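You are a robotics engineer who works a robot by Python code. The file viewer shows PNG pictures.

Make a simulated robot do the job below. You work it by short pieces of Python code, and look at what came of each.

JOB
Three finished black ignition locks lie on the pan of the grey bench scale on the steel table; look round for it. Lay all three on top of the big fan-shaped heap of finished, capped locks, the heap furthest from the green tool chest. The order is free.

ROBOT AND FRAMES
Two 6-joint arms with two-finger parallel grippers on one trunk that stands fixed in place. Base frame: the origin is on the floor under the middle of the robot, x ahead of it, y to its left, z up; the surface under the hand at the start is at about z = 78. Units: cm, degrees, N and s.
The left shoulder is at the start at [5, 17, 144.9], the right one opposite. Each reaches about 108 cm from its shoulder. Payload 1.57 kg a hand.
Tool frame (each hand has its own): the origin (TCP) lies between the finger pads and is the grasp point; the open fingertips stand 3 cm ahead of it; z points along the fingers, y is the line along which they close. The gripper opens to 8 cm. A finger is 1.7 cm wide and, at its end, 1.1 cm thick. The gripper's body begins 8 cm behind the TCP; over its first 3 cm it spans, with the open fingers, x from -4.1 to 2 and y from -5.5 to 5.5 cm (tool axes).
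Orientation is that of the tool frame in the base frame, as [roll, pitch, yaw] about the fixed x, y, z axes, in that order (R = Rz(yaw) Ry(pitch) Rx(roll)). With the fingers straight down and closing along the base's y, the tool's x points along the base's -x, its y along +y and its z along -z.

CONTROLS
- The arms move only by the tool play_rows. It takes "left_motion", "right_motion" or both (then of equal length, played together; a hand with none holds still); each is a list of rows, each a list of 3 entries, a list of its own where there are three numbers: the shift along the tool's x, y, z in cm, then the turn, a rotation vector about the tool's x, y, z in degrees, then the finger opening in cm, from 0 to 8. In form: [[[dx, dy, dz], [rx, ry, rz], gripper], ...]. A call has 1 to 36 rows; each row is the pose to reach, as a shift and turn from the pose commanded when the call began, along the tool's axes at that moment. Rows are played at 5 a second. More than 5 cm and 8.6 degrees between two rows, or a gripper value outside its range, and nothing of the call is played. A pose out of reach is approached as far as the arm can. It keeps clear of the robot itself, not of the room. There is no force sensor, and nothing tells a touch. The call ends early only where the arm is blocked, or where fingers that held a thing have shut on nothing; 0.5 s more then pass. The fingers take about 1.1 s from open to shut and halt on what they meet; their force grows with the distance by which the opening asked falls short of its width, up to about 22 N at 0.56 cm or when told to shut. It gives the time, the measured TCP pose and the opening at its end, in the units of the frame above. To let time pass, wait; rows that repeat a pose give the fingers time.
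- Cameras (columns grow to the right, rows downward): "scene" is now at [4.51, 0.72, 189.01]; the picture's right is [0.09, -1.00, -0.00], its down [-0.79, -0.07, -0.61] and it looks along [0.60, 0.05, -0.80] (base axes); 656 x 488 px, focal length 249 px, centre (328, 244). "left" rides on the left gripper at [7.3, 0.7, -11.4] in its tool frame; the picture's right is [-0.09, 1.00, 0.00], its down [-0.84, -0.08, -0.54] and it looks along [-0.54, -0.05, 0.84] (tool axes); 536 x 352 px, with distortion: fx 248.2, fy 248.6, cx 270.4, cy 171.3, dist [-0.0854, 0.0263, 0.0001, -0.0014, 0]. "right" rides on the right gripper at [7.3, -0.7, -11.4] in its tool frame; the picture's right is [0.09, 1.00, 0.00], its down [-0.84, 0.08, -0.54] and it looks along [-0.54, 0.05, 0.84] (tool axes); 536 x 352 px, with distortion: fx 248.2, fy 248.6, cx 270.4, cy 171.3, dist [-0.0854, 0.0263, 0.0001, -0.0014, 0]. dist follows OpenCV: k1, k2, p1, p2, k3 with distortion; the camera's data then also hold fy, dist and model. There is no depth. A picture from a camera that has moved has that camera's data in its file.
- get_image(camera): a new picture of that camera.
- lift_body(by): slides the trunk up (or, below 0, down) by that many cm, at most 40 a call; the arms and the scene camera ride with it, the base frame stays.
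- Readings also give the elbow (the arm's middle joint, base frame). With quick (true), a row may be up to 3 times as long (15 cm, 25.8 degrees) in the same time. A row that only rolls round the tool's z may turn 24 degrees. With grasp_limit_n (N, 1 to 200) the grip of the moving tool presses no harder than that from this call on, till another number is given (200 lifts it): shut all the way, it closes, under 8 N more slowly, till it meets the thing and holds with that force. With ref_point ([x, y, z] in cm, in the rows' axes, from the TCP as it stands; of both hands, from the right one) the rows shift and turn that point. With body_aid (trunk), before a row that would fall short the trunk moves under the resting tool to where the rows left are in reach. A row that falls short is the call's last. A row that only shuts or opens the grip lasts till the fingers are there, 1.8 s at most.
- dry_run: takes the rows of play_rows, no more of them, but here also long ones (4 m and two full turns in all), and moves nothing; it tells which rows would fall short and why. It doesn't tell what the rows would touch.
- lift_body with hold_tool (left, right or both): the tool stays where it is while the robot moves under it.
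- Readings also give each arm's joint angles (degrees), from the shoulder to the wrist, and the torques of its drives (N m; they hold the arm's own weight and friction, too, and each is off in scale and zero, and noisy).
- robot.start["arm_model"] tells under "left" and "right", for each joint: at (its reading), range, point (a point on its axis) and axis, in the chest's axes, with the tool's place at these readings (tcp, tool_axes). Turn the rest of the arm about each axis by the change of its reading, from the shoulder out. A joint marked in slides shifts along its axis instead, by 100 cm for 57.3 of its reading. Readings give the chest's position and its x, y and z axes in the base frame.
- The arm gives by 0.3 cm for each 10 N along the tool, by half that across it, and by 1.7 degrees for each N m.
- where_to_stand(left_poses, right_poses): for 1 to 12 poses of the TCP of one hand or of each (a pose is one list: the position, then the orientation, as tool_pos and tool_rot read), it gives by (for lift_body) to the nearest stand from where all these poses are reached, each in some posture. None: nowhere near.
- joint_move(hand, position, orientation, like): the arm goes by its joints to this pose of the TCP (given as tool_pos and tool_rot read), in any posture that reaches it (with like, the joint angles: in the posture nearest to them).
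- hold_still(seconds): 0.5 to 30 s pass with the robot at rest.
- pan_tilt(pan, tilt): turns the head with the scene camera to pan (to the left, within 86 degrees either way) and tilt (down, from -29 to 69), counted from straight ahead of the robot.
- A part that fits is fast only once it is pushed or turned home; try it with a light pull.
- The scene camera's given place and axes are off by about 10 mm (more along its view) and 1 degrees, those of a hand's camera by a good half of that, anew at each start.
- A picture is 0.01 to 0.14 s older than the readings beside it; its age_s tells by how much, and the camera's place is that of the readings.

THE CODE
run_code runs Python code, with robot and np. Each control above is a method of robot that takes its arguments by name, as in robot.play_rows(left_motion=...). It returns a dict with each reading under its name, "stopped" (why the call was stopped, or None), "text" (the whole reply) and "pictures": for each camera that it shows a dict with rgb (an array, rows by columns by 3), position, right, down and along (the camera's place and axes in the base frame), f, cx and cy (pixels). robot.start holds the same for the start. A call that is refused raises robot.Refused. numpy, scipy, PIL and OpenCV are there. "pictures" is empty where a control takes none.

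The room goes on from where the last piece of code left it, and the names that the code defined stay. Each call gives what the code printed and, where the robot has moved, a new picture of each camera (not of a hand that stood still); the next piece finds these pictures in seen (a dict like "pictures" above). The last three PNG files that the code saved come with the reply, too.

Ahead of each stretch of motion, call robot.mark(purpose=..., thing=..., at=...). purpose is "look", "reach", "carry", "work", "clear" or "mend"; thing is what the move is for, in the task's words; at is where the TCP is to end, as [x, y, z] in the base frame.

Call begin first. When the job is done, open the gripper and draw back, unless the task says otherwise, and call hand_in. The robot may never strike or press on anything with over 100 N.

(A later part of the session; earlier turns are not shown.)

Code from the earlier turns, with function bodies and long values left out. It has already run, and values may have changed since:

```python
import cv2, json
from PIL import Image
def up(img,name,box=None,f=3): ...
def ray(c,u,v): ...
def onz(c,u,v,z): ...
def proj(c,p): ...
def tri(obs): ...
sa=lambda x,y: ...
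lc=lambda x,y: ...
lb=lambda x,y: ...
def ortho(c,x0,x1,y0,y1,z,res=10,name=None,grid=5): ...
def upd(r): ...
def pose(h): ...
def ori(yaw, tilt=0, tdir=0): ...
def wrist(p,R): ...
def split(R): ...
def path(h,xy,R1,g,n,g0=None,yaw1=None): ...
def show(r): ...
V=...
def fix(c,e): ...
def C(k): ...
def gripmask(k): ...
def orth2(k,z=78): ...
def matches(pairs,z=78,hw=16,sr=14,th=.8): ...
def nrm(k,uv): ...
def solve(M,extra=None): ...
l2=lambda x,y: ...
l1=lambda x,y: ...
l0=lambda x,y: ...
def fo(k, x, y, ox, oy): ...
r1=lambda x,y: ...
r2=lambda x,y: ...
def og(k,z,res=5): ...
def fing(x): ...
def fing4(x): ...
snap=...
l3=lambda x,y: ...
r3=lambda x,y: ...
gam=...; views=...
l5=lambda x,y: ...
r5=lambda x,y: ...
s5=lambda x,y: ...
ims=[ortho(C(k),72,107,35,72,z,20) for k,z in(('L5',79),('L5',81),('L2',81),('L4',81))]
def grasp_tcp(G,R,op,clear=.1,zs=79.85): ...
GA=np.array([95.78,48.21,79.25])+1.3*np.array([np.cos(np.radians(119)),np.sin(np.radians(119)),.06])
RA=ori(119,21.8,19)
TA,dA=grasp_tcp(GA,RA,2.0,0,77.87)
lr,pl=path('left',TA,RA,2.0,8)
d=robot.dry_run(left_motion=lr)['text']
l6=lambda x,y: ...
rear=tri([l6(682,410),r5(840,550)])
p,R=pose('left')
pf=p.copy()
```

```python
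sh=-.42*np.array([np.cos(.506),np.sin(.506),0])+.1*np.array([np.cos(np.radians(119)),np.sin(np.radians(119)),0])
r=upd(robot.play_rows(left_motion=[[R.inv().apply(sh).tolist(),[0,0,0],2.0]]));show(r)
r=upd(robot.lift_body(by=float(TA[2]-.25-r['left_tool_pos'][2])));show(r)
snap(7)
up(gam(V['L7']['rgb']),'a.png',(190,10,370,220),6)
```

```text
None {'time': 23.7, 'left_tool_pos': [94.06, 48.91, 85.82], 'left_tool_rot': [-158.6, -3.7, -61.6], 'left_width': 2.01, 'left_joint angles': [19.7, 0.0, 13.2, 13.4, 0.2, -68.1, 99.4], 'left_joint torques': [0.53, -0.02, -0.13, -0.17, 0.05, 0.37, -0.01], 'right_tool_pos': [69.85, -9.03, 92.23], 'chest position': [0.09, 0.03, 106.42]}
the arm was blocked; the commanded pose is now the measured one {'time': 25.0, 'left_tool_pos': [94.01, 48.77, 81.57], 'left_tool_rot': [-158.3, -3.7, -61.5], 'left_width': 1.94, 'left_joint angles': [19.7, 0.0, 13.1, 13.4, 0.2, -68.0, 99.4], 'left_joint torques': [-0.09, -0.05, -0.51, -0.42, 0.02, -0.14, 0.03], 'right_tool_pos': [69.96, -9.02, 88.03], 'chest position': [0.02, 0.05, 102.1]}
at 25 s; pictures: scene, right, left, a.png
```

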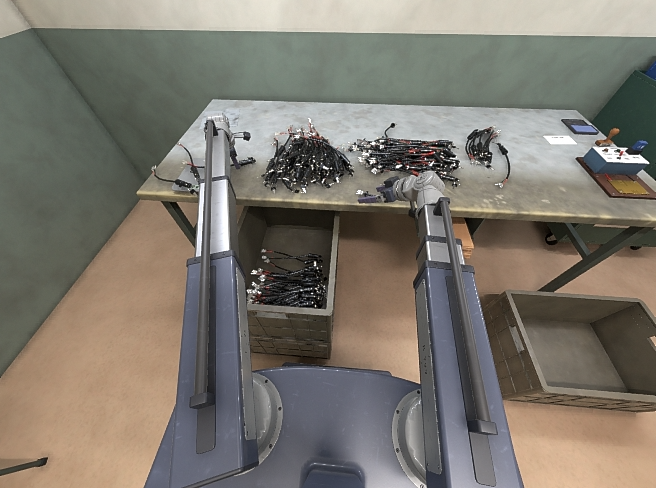

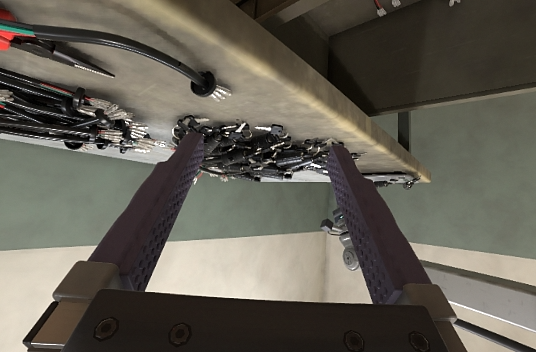

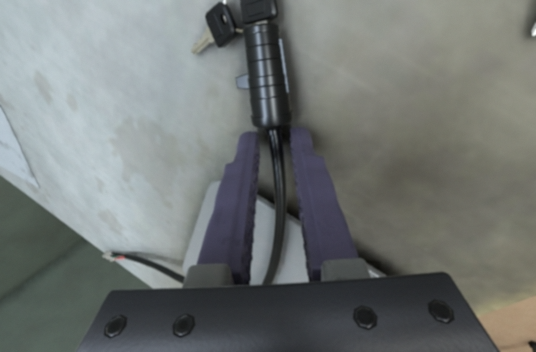

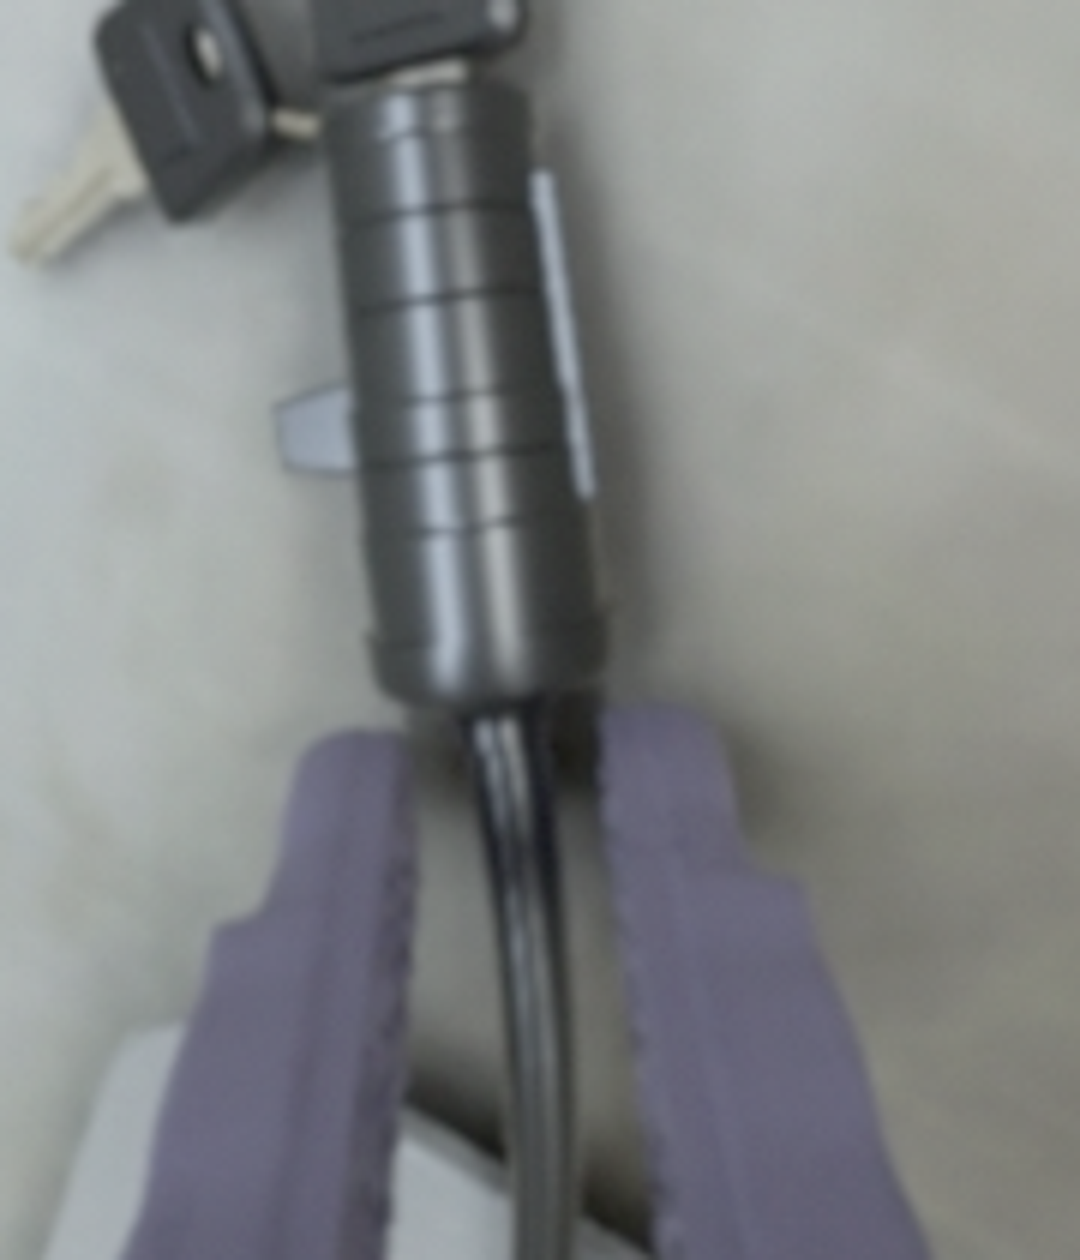

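```python
p,R=pose('left'); tip=p+R.apply([0,0,2.2]); t0,y0=split(R)
Rn=ori(y0,np.degrees(np.linalg.norm(t0))-1.1,19)
lr,pl=path('left',tip-Rn.apply([0,0,2.1]),Rn,1.3,2)
lr.append([lr[-1][0],lr[-1][1],0])
print(robot.dry_run(left_motion=lr)['text'])
r=upd(robot.play_rows(left_motion=lr,grasp_limit_n=13));show(r)
snap(8)
up(gam(V['L8']['rgb']),'c.png',(190,10,370,220),5)
if .3<r['left_width']<1.0 and not r['stopped']:
    robot.mark(purpose='carry',thing='first ignition lock to the fan-shaped heap',at=[98,18,87])
    r=upd(robot.lift_body(by=15));show(r)
    snap(9)
    up(gam(V['L9']['rgb']),'a.png',(190,10,370,220),5)
    up(V['S9']['rgb'],'b.png',(150,90,400,240),5)
```

```text
left end [94.08 48.8  81.42] wrist radius 86.66
every row is in reach
None {'time': 26.2, 'left_tool_pos': [93.92, 48.99, 81.39], 'left_tool_rot': [-159.5, -3.8, -61.4], 'left_width': 0.69, 'left_joint angles': [19.8, 0.0, 13.2, 13.5, 0.5, -69.0, 99.4], 'left_joint torques': [0.54, 0.01, -0.76, -0.69, -0.11, 0.16, -0.01], 'right_tool_pos': [70.01, -9.0, 87.98], 'chest position': [0.07, 0.07, 102.09]}
None {'time': 28.4, 'left_tool_pos': [94.1, 48.86, 96.35], 'left_tool_rot': [-159.7, -3.9, -61.4], 'left_width': 0.68, 'left_joint angles': [19.8, 0.0, 13.3, 13.5, 0.4, -69.2, 99.4], 'left_joint torques': [0.19, -0.03, -0.21, -0.23, 0.04, 0.44, 0.02], 'right_tool_pos': [69.97, -8.89, 102.86], 'chest position': [0.1, 0.0, 116.99]}
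at 29 s; pictures: scene, right, left, c.png, a.png, b.png
```

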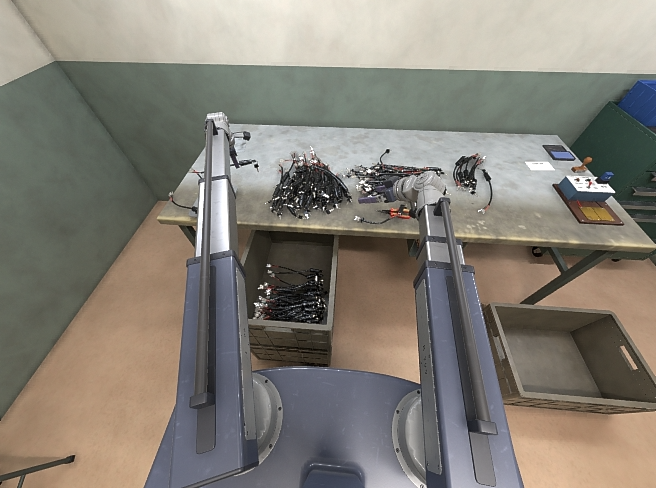

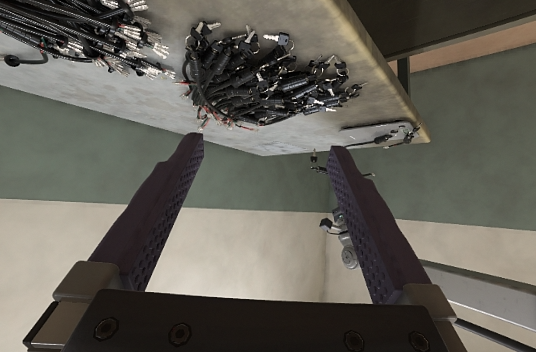

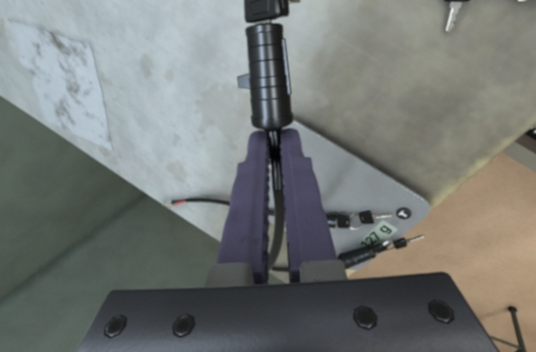

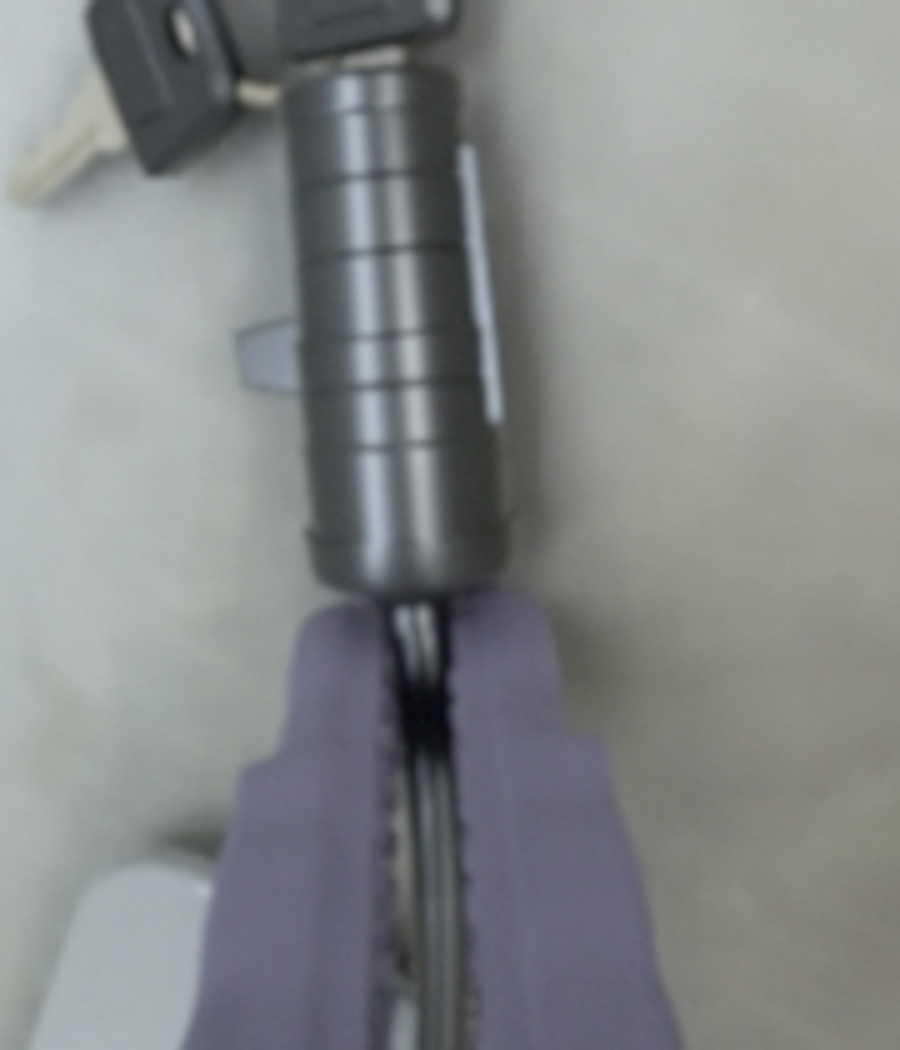

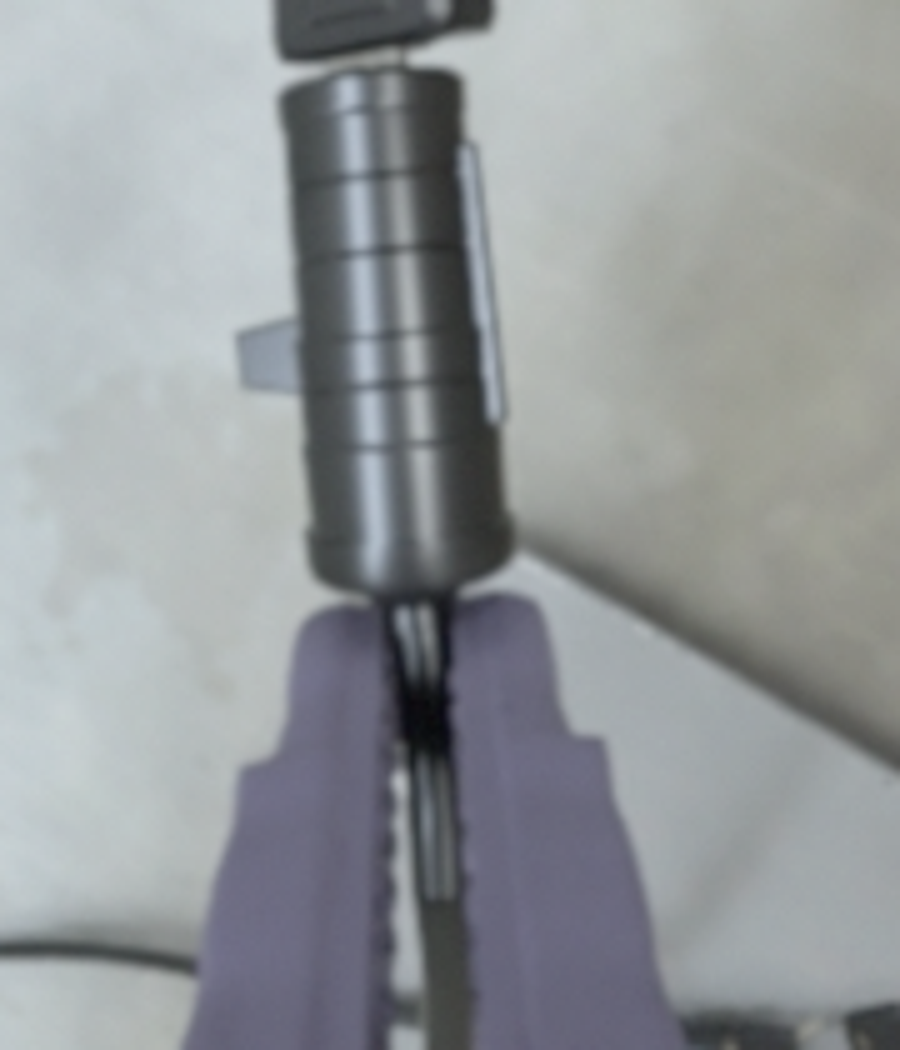

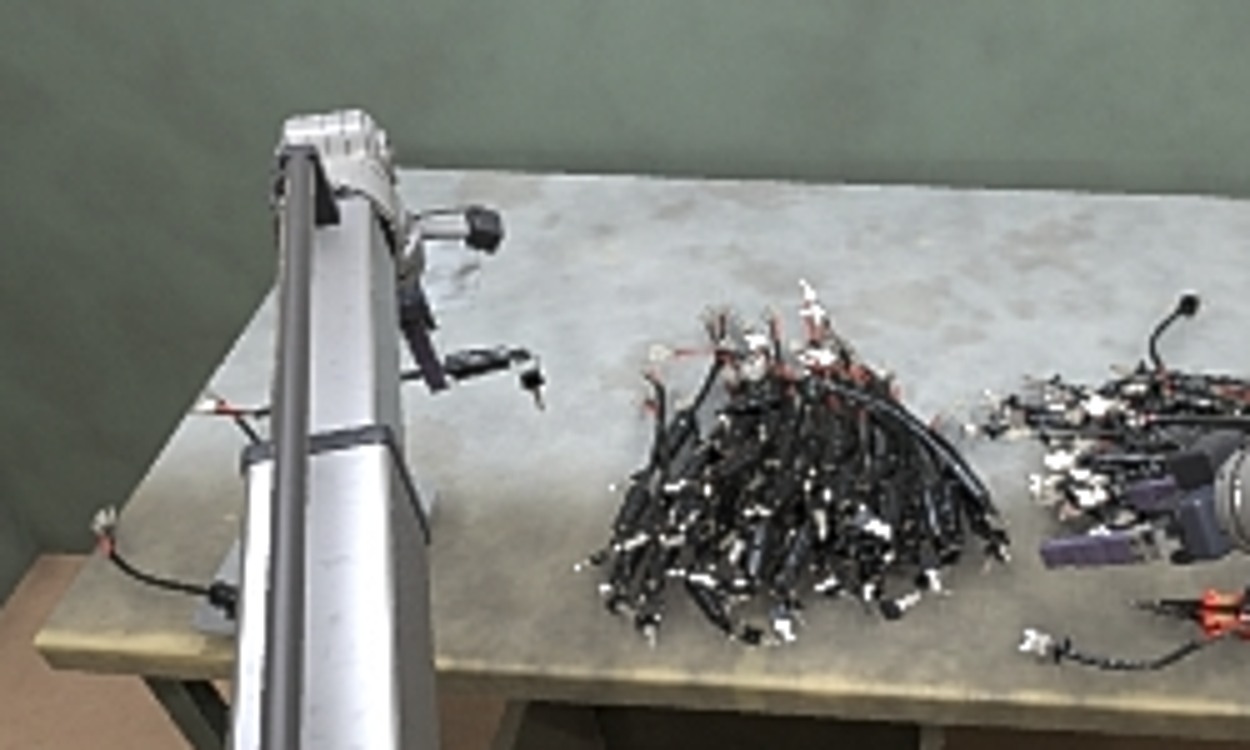

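```python
RP=ori(35,15,-20)
lr,pl=path('left',(97.2,16.0),RP,0,20)
d=robot.dry_run(left_motion=lr)['text'];print(d)
if 'every row' in d:
    robot.mark(purpose='carry',thing='first ignition lock to the fan-shaped heap',at=[97.2,16.0,87.5])
    r=upd(robot.play_rows(left_motion=lr));show(r)
    snap(10);views(10)
```

```text
left end [97.2  16.   95.69] wrist radius 86.77
every row is in reach
None {'time': 34.3, 'left_tool_pos': [97.14, 15.99, 95.77], 'left_tool_rot': [-167.8, 8.6, -144.3], 'left_width': 0.68, 'left_joint angles': [0.6, 0.0, 13.3, 13.5, 5.2, -76.0, 33.5], 'left_joint torques': [-0.16, -0.04, -0.28, -0.26, 0.2, 0.32, -0.02], 'right_tool_pos': [69.98, -8.94, 102.91], 'chest position': [0.13, -0.05, 117.14]}
at 34 s; pictures: scene, left, a.png, b.png, c.png
```

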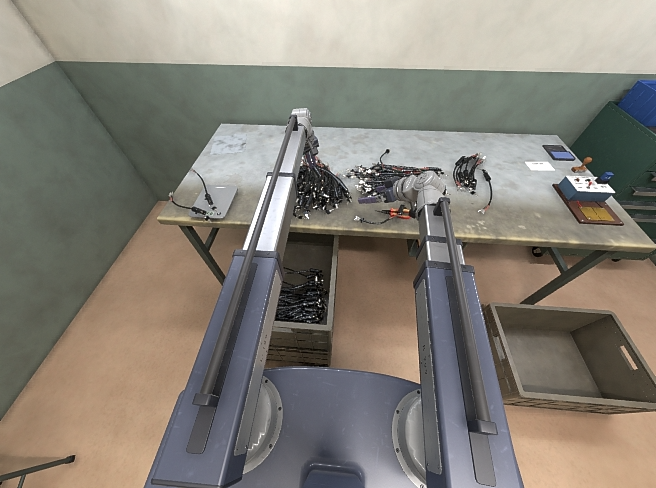

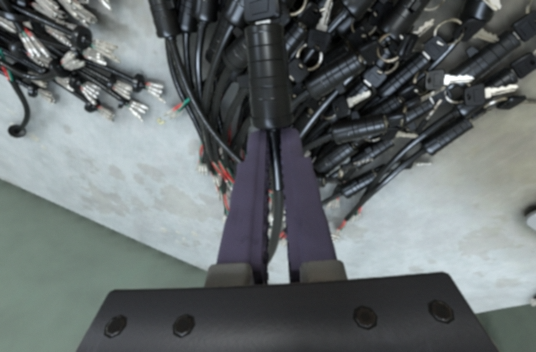

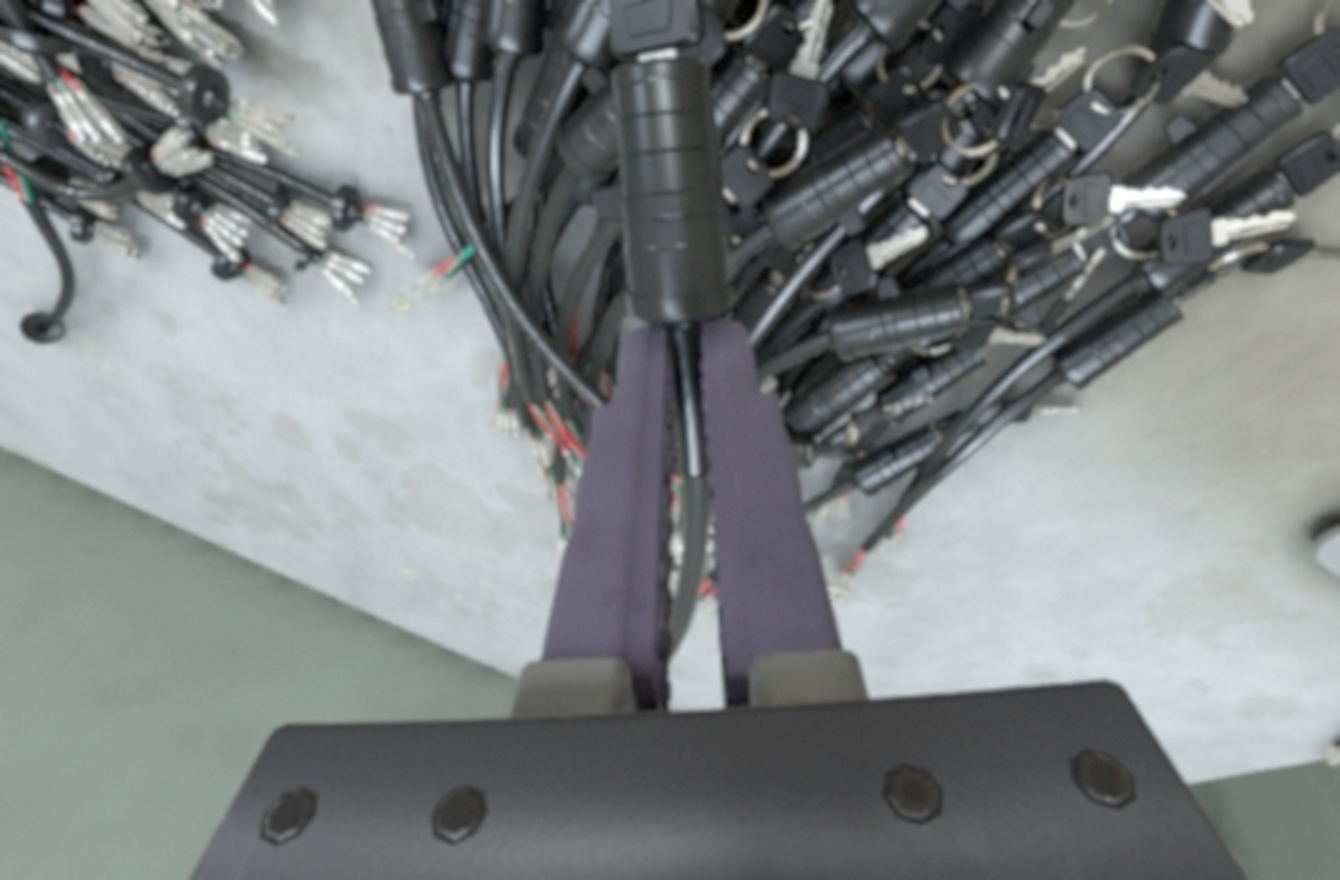

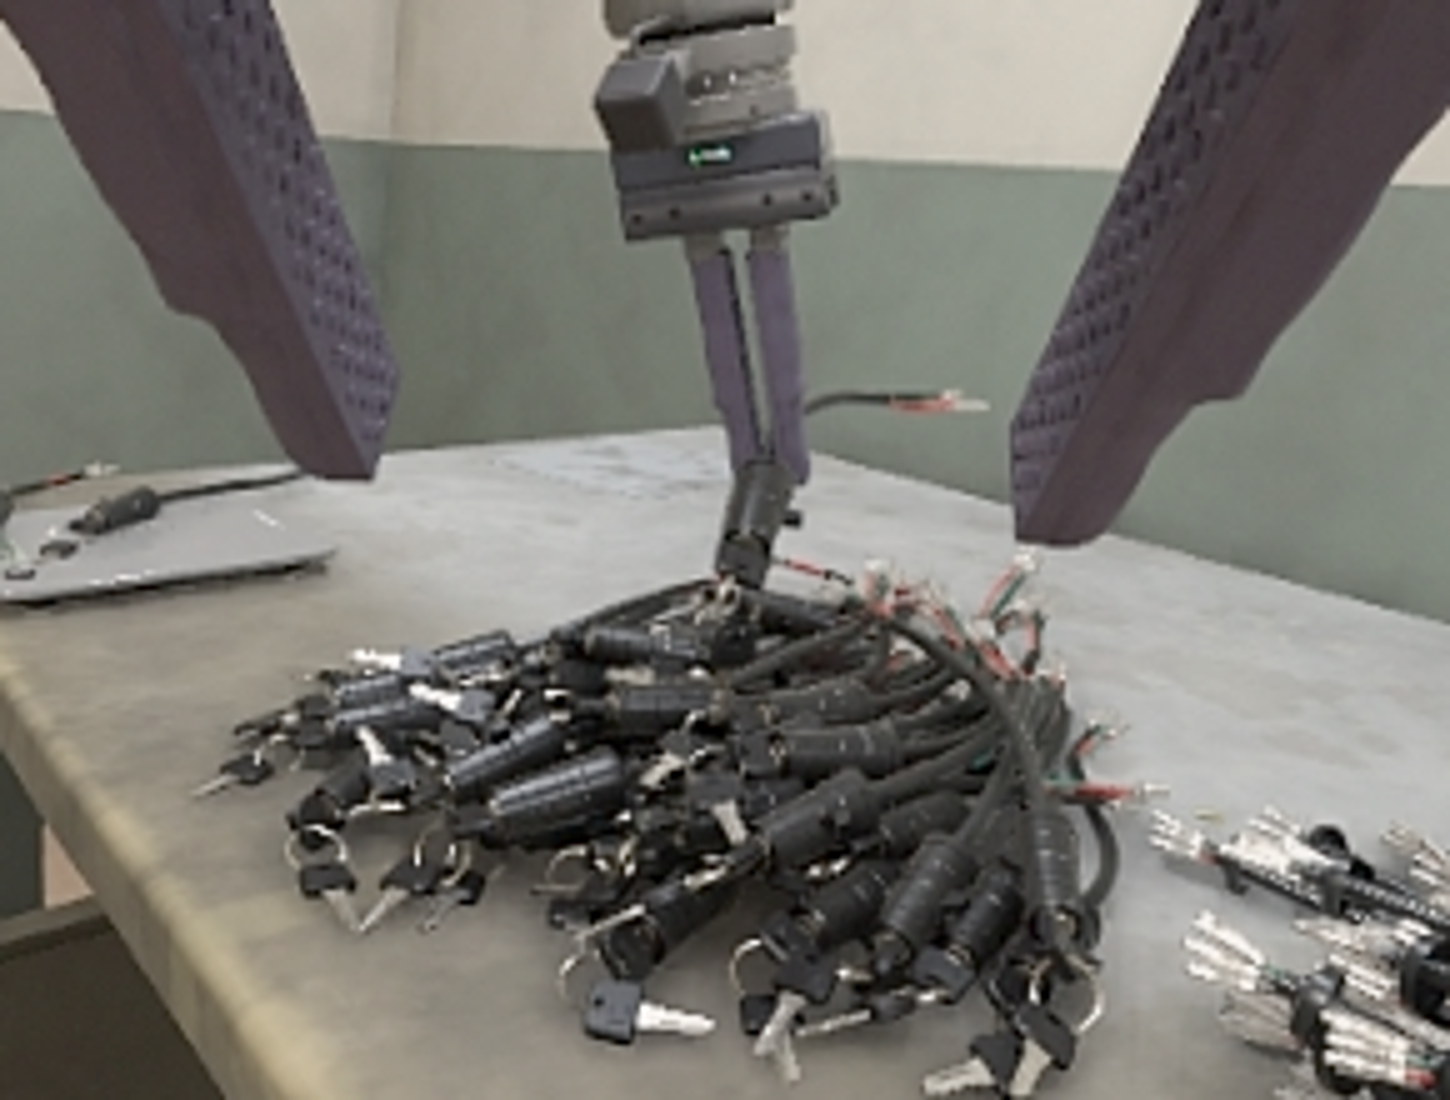

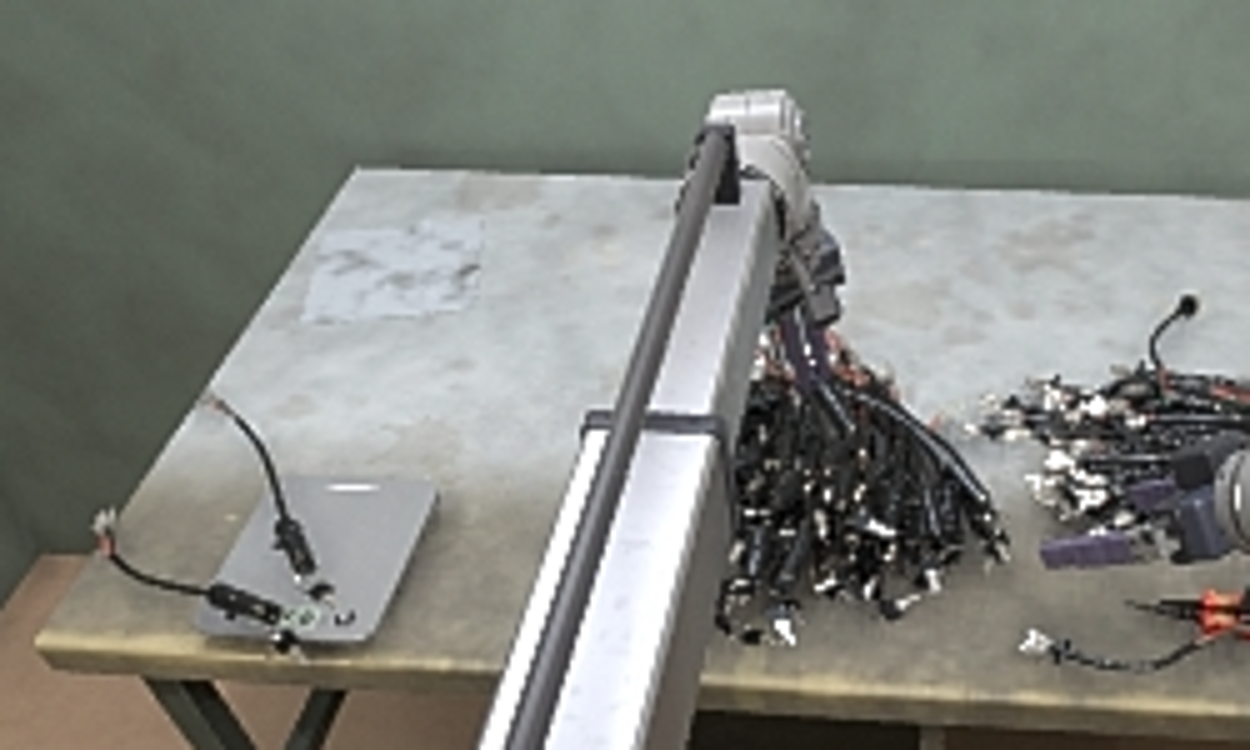

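```python
la=lambda n,x,y:(C('L%d'%n),x/2.5-.5,y/2.5-.5)
rb=lambda n,x,y:(C('R%d'%n),535-(130+x/5-.5),351-(110+y/5-.5))
sc=lambda n,x,y:(C('S%d'%n),150+x/5-.5,90+y/5-.5)
print('held front',tri([la(10,657,58),rb(10,745,535)]),'key',tri([la(10,655,15),rb(10,742,560)]))
print('b1 front',tri([la(10,903,150),rb(10,607,703)]),'rear',tri([la(10,778,228),rb(10,712,700)]))
print('b2 front',tri([la(10,965,305),rb(10,588,637)]),'rear',tri([la(10,832,338),rb(10,700,650)]))
print('cable tip',tri([rb(10,955,402),sc(10,838,285)]))
# plane sweep height map
def og(k,z,res=6):
    c=C(k); xs=np.arange(120,78,-1/res); ys=np.arange(36,0,-1/res); X,Y=np.meshgrid(xs,ys,indexing='ij')
    uv=proj(c,np.stack([X.ravel(),Y.ravel(),np.full(X.size,z)],1)).astype(np.float32); u,v=uv[:,0].reshape(X.shape),uv[:,1].reshape(X.shape)
    g=np.log(cv2.cvtColor(c['rgb'].astype(np.uint8),cv2.COLOR_RGB2GRAY).astype(np.float32)+15)
    g=cv2.GaussianBlur(cv2.remap(g,u,v,cv2.INTER_CUBIC),(0,0),1.2); return g-cv2.GaussianBlur(g,(0,0),6)
zs=np.arange(78,87,.2); sc_=[]
for z in zs:
    a,b=og('L0',z),og('R0',z); B=lambda x:cv2.GaussianBlur(x,(0,0),9)
    sc_.append(B(a*b)/np.sqrt(B(a*a)*B(b*b)+1e-9))
H=zs[np.argmax(sc_,0)]
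print('y:   ',np.arange(33,0,-3))
for x in range(111,80,-3): print(x,np.array([H[(120-x)*6,(36-y)*6] for y in range(33,0,-3)]).round(1))
ims=[ortho(C(k),80,115,0,35,82.5,20) for k in('L0','R0','L10','R4')]
Image.fromarray(gam(np.vstack([np.hstack(ims[:2]),np.hstack(ims[2:])]))).save('a.png')
```

```text
held front (array([92.35, 11.72, 92.44]), [0.03, 0.03]) key (array([91.89, 11.27, 91.69]), [0.0, 0.0])
b1 front (array([93.08, 19.44, 82.93]), [0.14, 0.14]) rear (array([97.76, 17.65, 82.75]), [0.28, 0.28])
b2 front (array([96.16, 25.  , 83.49]), [0.05, 0.05]) rear (array([100.67,  22.07,  82.98]), [0.01, 0.01])
cable tip (array([108.52,  14.57,  96.01]), [0.01, 0.01])
y:    [33 30 27 24 21 18 15 12  9  6  3]
111 [80.8 79.6 81.4 82.6 83.  83.  78.  85.2 84.8 85.2 79.8]
108 [80.4 80.  85.4 79.8 83.2 82.8 84.6 78.8 85.  81.6 80.2]
105 [85.4 85.2 85.2 85.  82.8 78.2 84.4 79.  80.4 82.4 78. ]
102 [78.  85.2 81.6 82.4 82.6 82.6 82.6 83.2 80.2 81.  78. ]
99 [80.2 85.8 85.8 85.8 82.4 82.4 82.8 83.  82.8 81.  86.2]
96 [80.  82.4 80.6 83.2 82.6 82.8 82.8 83.  82.8 80.8 83.4]
93 [79.8 80.2 80.8 82.8 83.  82.2 82.2 82.6 82.4 86.8 79.6]
90 [80.  80.4 80.2 80.2 82.8 81.8 82.  82.6 82.4 82.4 79.4]
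87 [81.8 79.8 79.8 80.2 80.8 80.6 86.4 78.  79.  78.6 78.4]
84 [79.  79.4 79.6 79.6 79.6 78.6 78.4 78.2 78.6 78.6 78.4]
81 [79.  78.6 79.  79.4 79.2 78.6 78.6 78.4 78.6 78.6 78.2]
at 34 s; pictures: a.png
```

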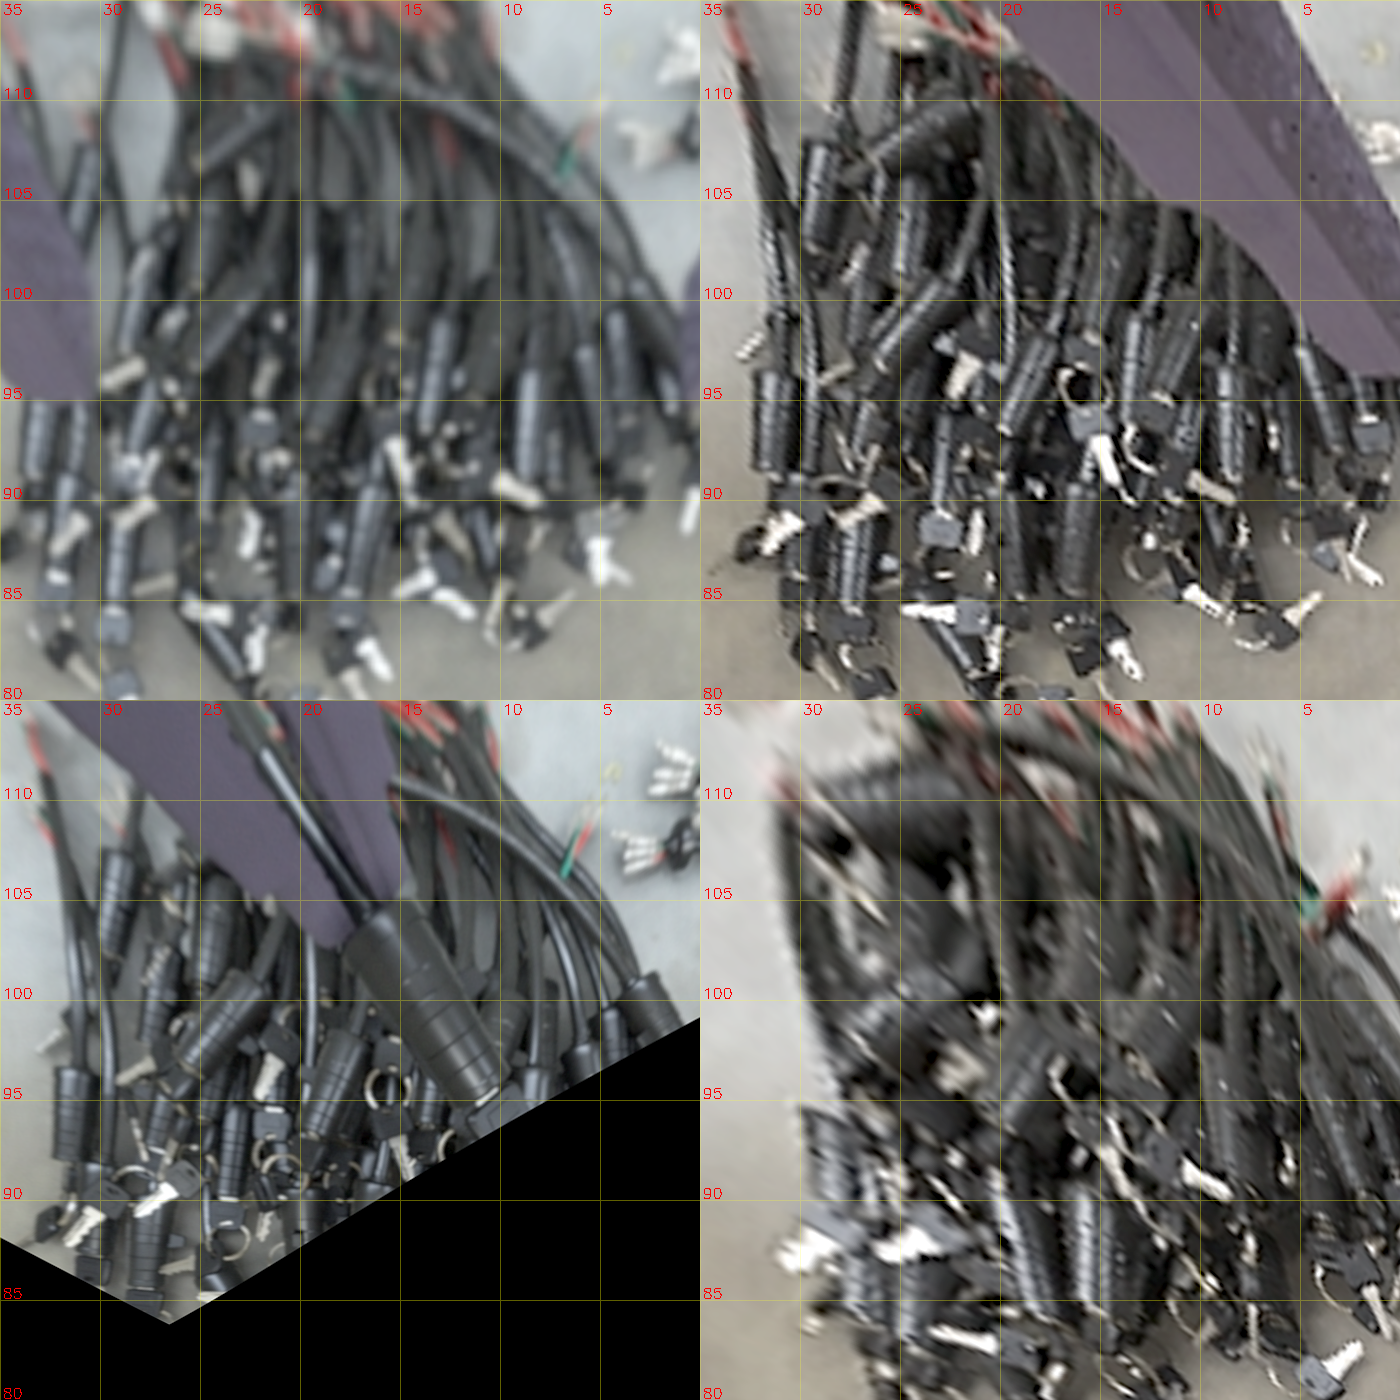

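```python
r=upd(robot.lift_body(by=-7.9));show(r)
snap(11);views(11)
```

```text
None {'time': 35.5, 'left_tool_pos': [96.97, 15.88, 87.74], 'left_tool_rot': [-167.9, 8.6, -144.3], 'left_width': 0.72, 'left_joint angles': [0.5, 0.0, 13.3, 13.5, 5.1, -76.1, 33.7], 'left_joint torques': [0.26, 0.0, -0.28, 0.16, 0.18, 0.34, -0.02], 'right_tool_pos': [69.98, -8.95, 94.96], 'chest position': [0.16, -0.02, 109.05]}
at 36 s; pictures: scene, right, left, a.png, b.png, c.png
```

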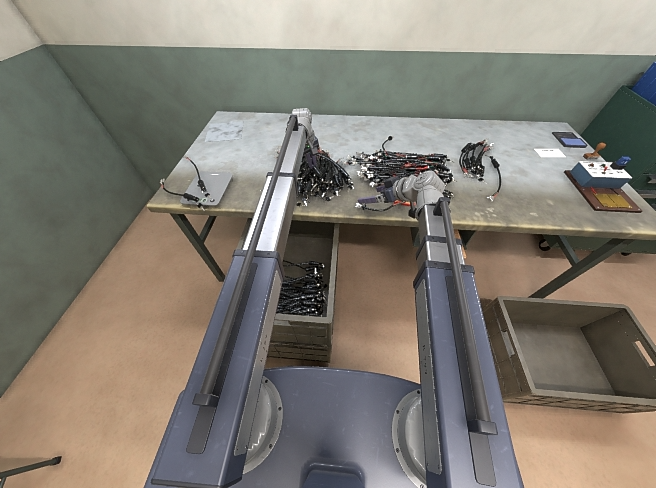

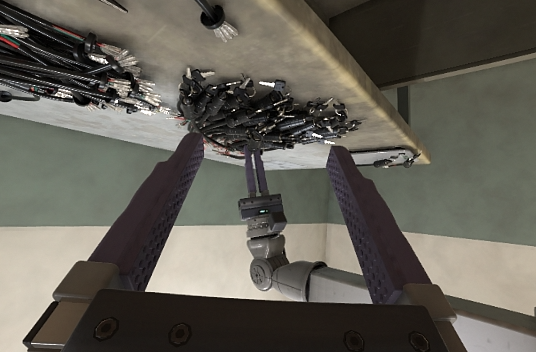

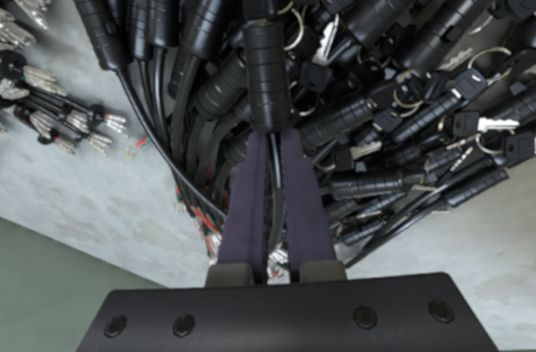

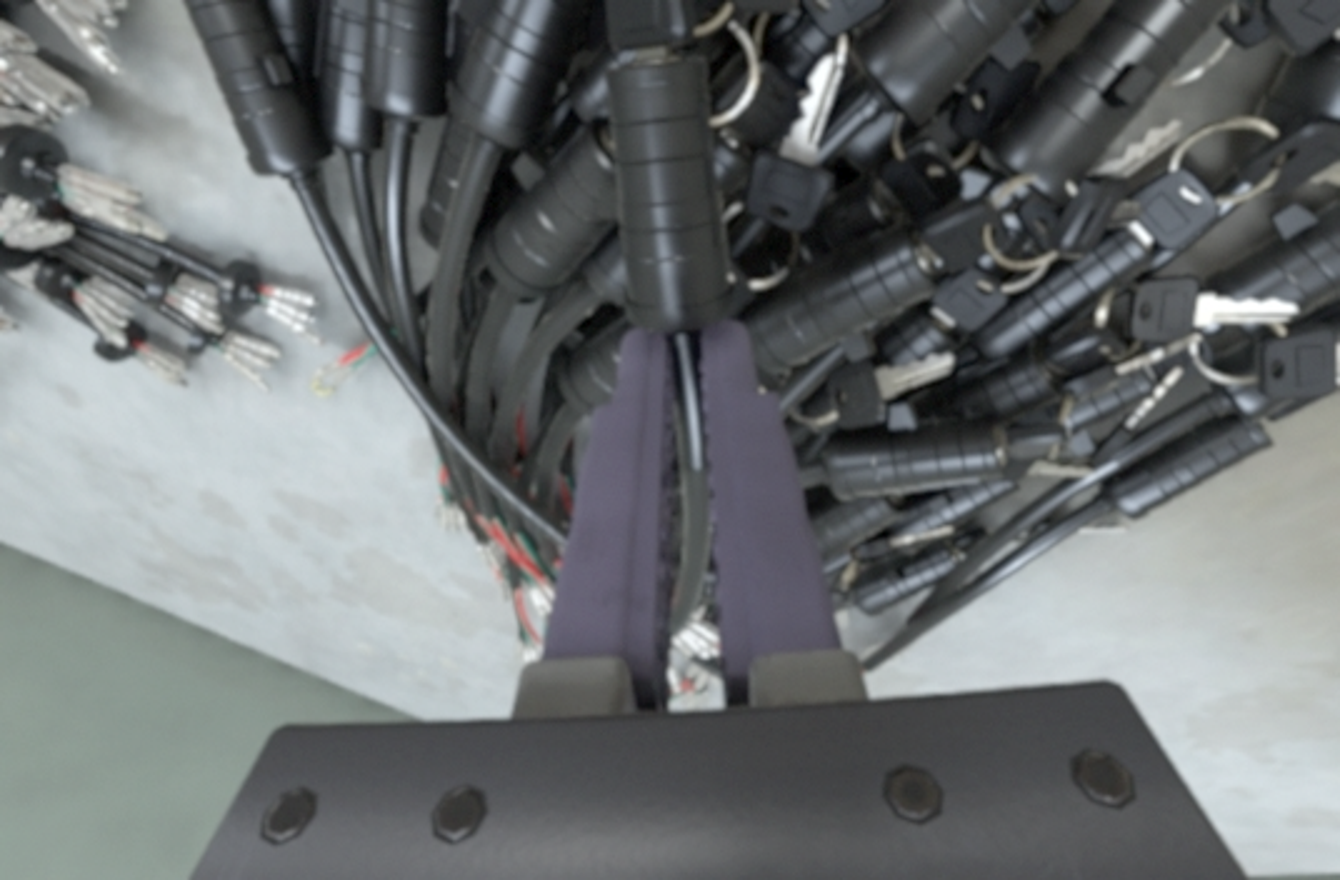

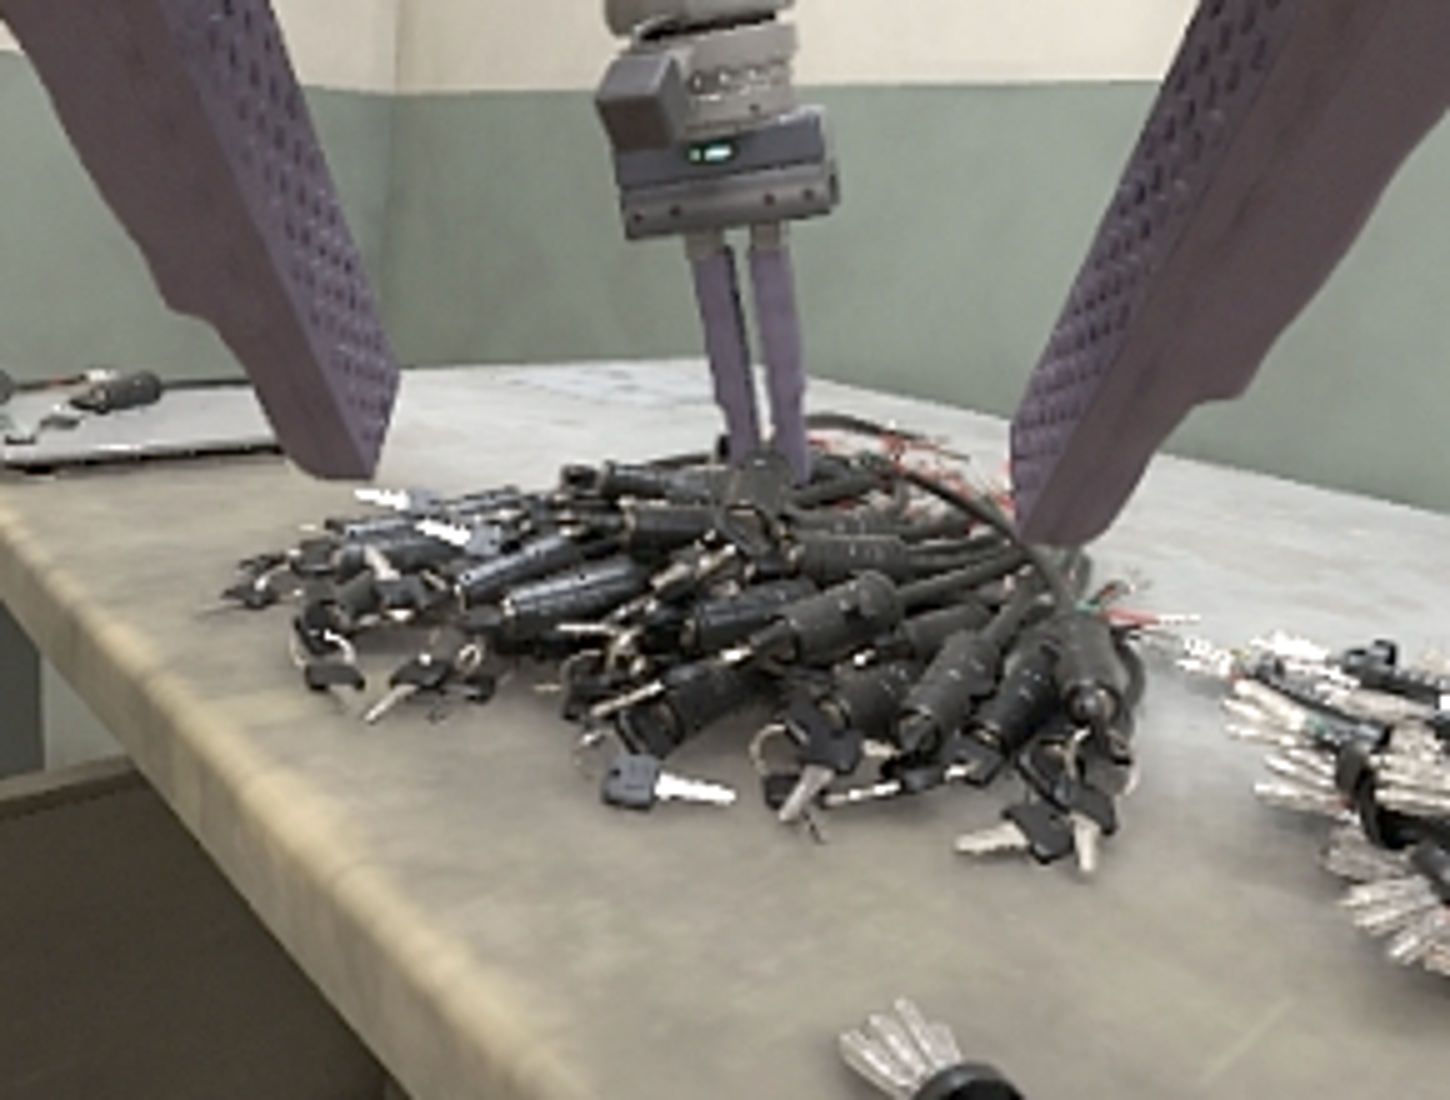

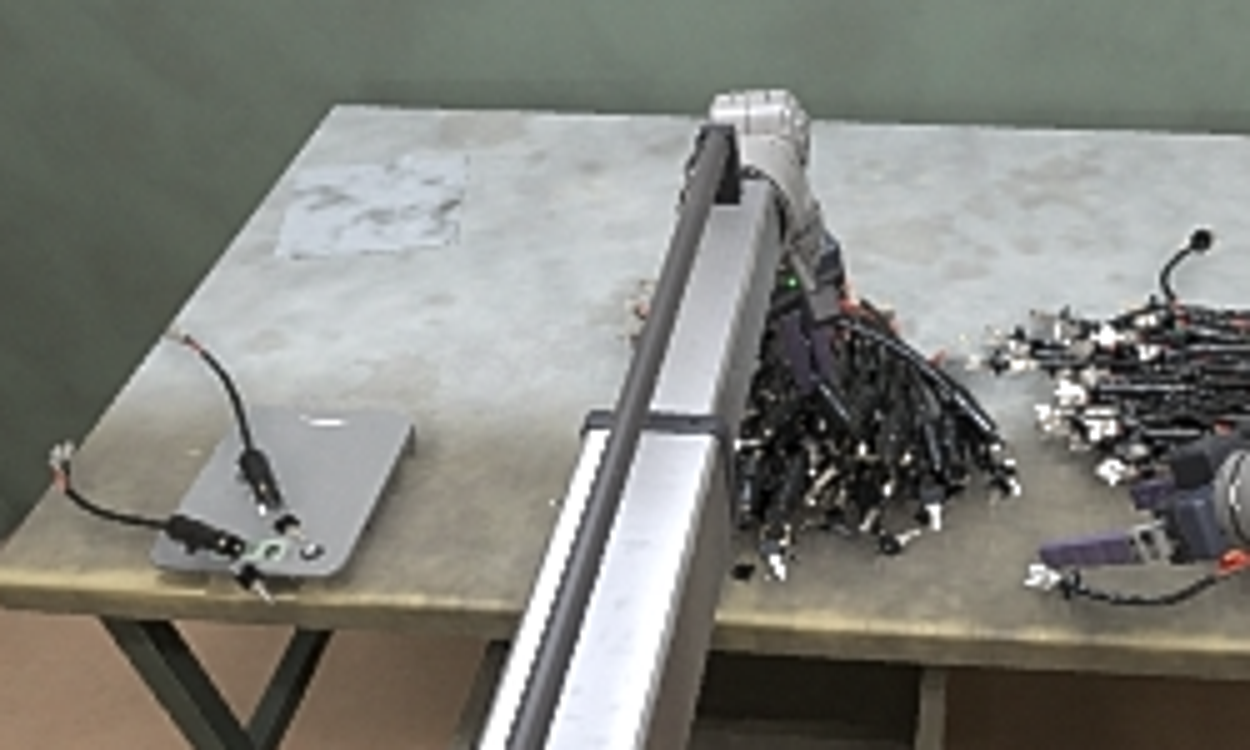

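```python
robot.mark(purpose='clear',thing='first ignition lock on the heap',at=[97,16,95.7])
r=upd(robot.play_rows(left_motion=[[[0,0,0],[0,0,0],2.8]]));show(r)
r=upd(robot.lift_body(by=8));show(r)
snap(12);views(12)
```

```text
None {'time': 36.5, 'left_tool_pos': [97.04, 15.79, 87.89], 'left_tool_rot': [-168.0, 8.5, -144.3], 'left_width': 2.82, 'left_joint angles': [0.5, 0.0, 13.3, 13.5, 5.1, -76.1, 33.7], 'left_joint torques': [0.07, 0.0, -0.09, -0.21, 0.1, 0.21, 0.0], 'right_tool_pos': [69.99, -8.98, 94.97], 'chest position': [0.04, -0.07, 109.16]}
None {'time': 38.1, 'left_tool_pos': [97.1, 15.91, 95.81], 'left_tool_rot': [-167.9, 8.6, -144.3], 'left_width': 2.82, 'left_joint angles': [0.5, 0.0, 13.3, 13.5, 5.1, -76.0, 33.7], 'left_joint torques': [0.24, -0.04, -0.36, -0.31, 0.11, 0.29, 0.01], 'right_tool_pos': [69.91, -9.1, 102.93], 'chest position': [0.17, 0.01, 117.08]}
at 38 s; pictures: scene, right, left, a.png, b.png, c.png
```

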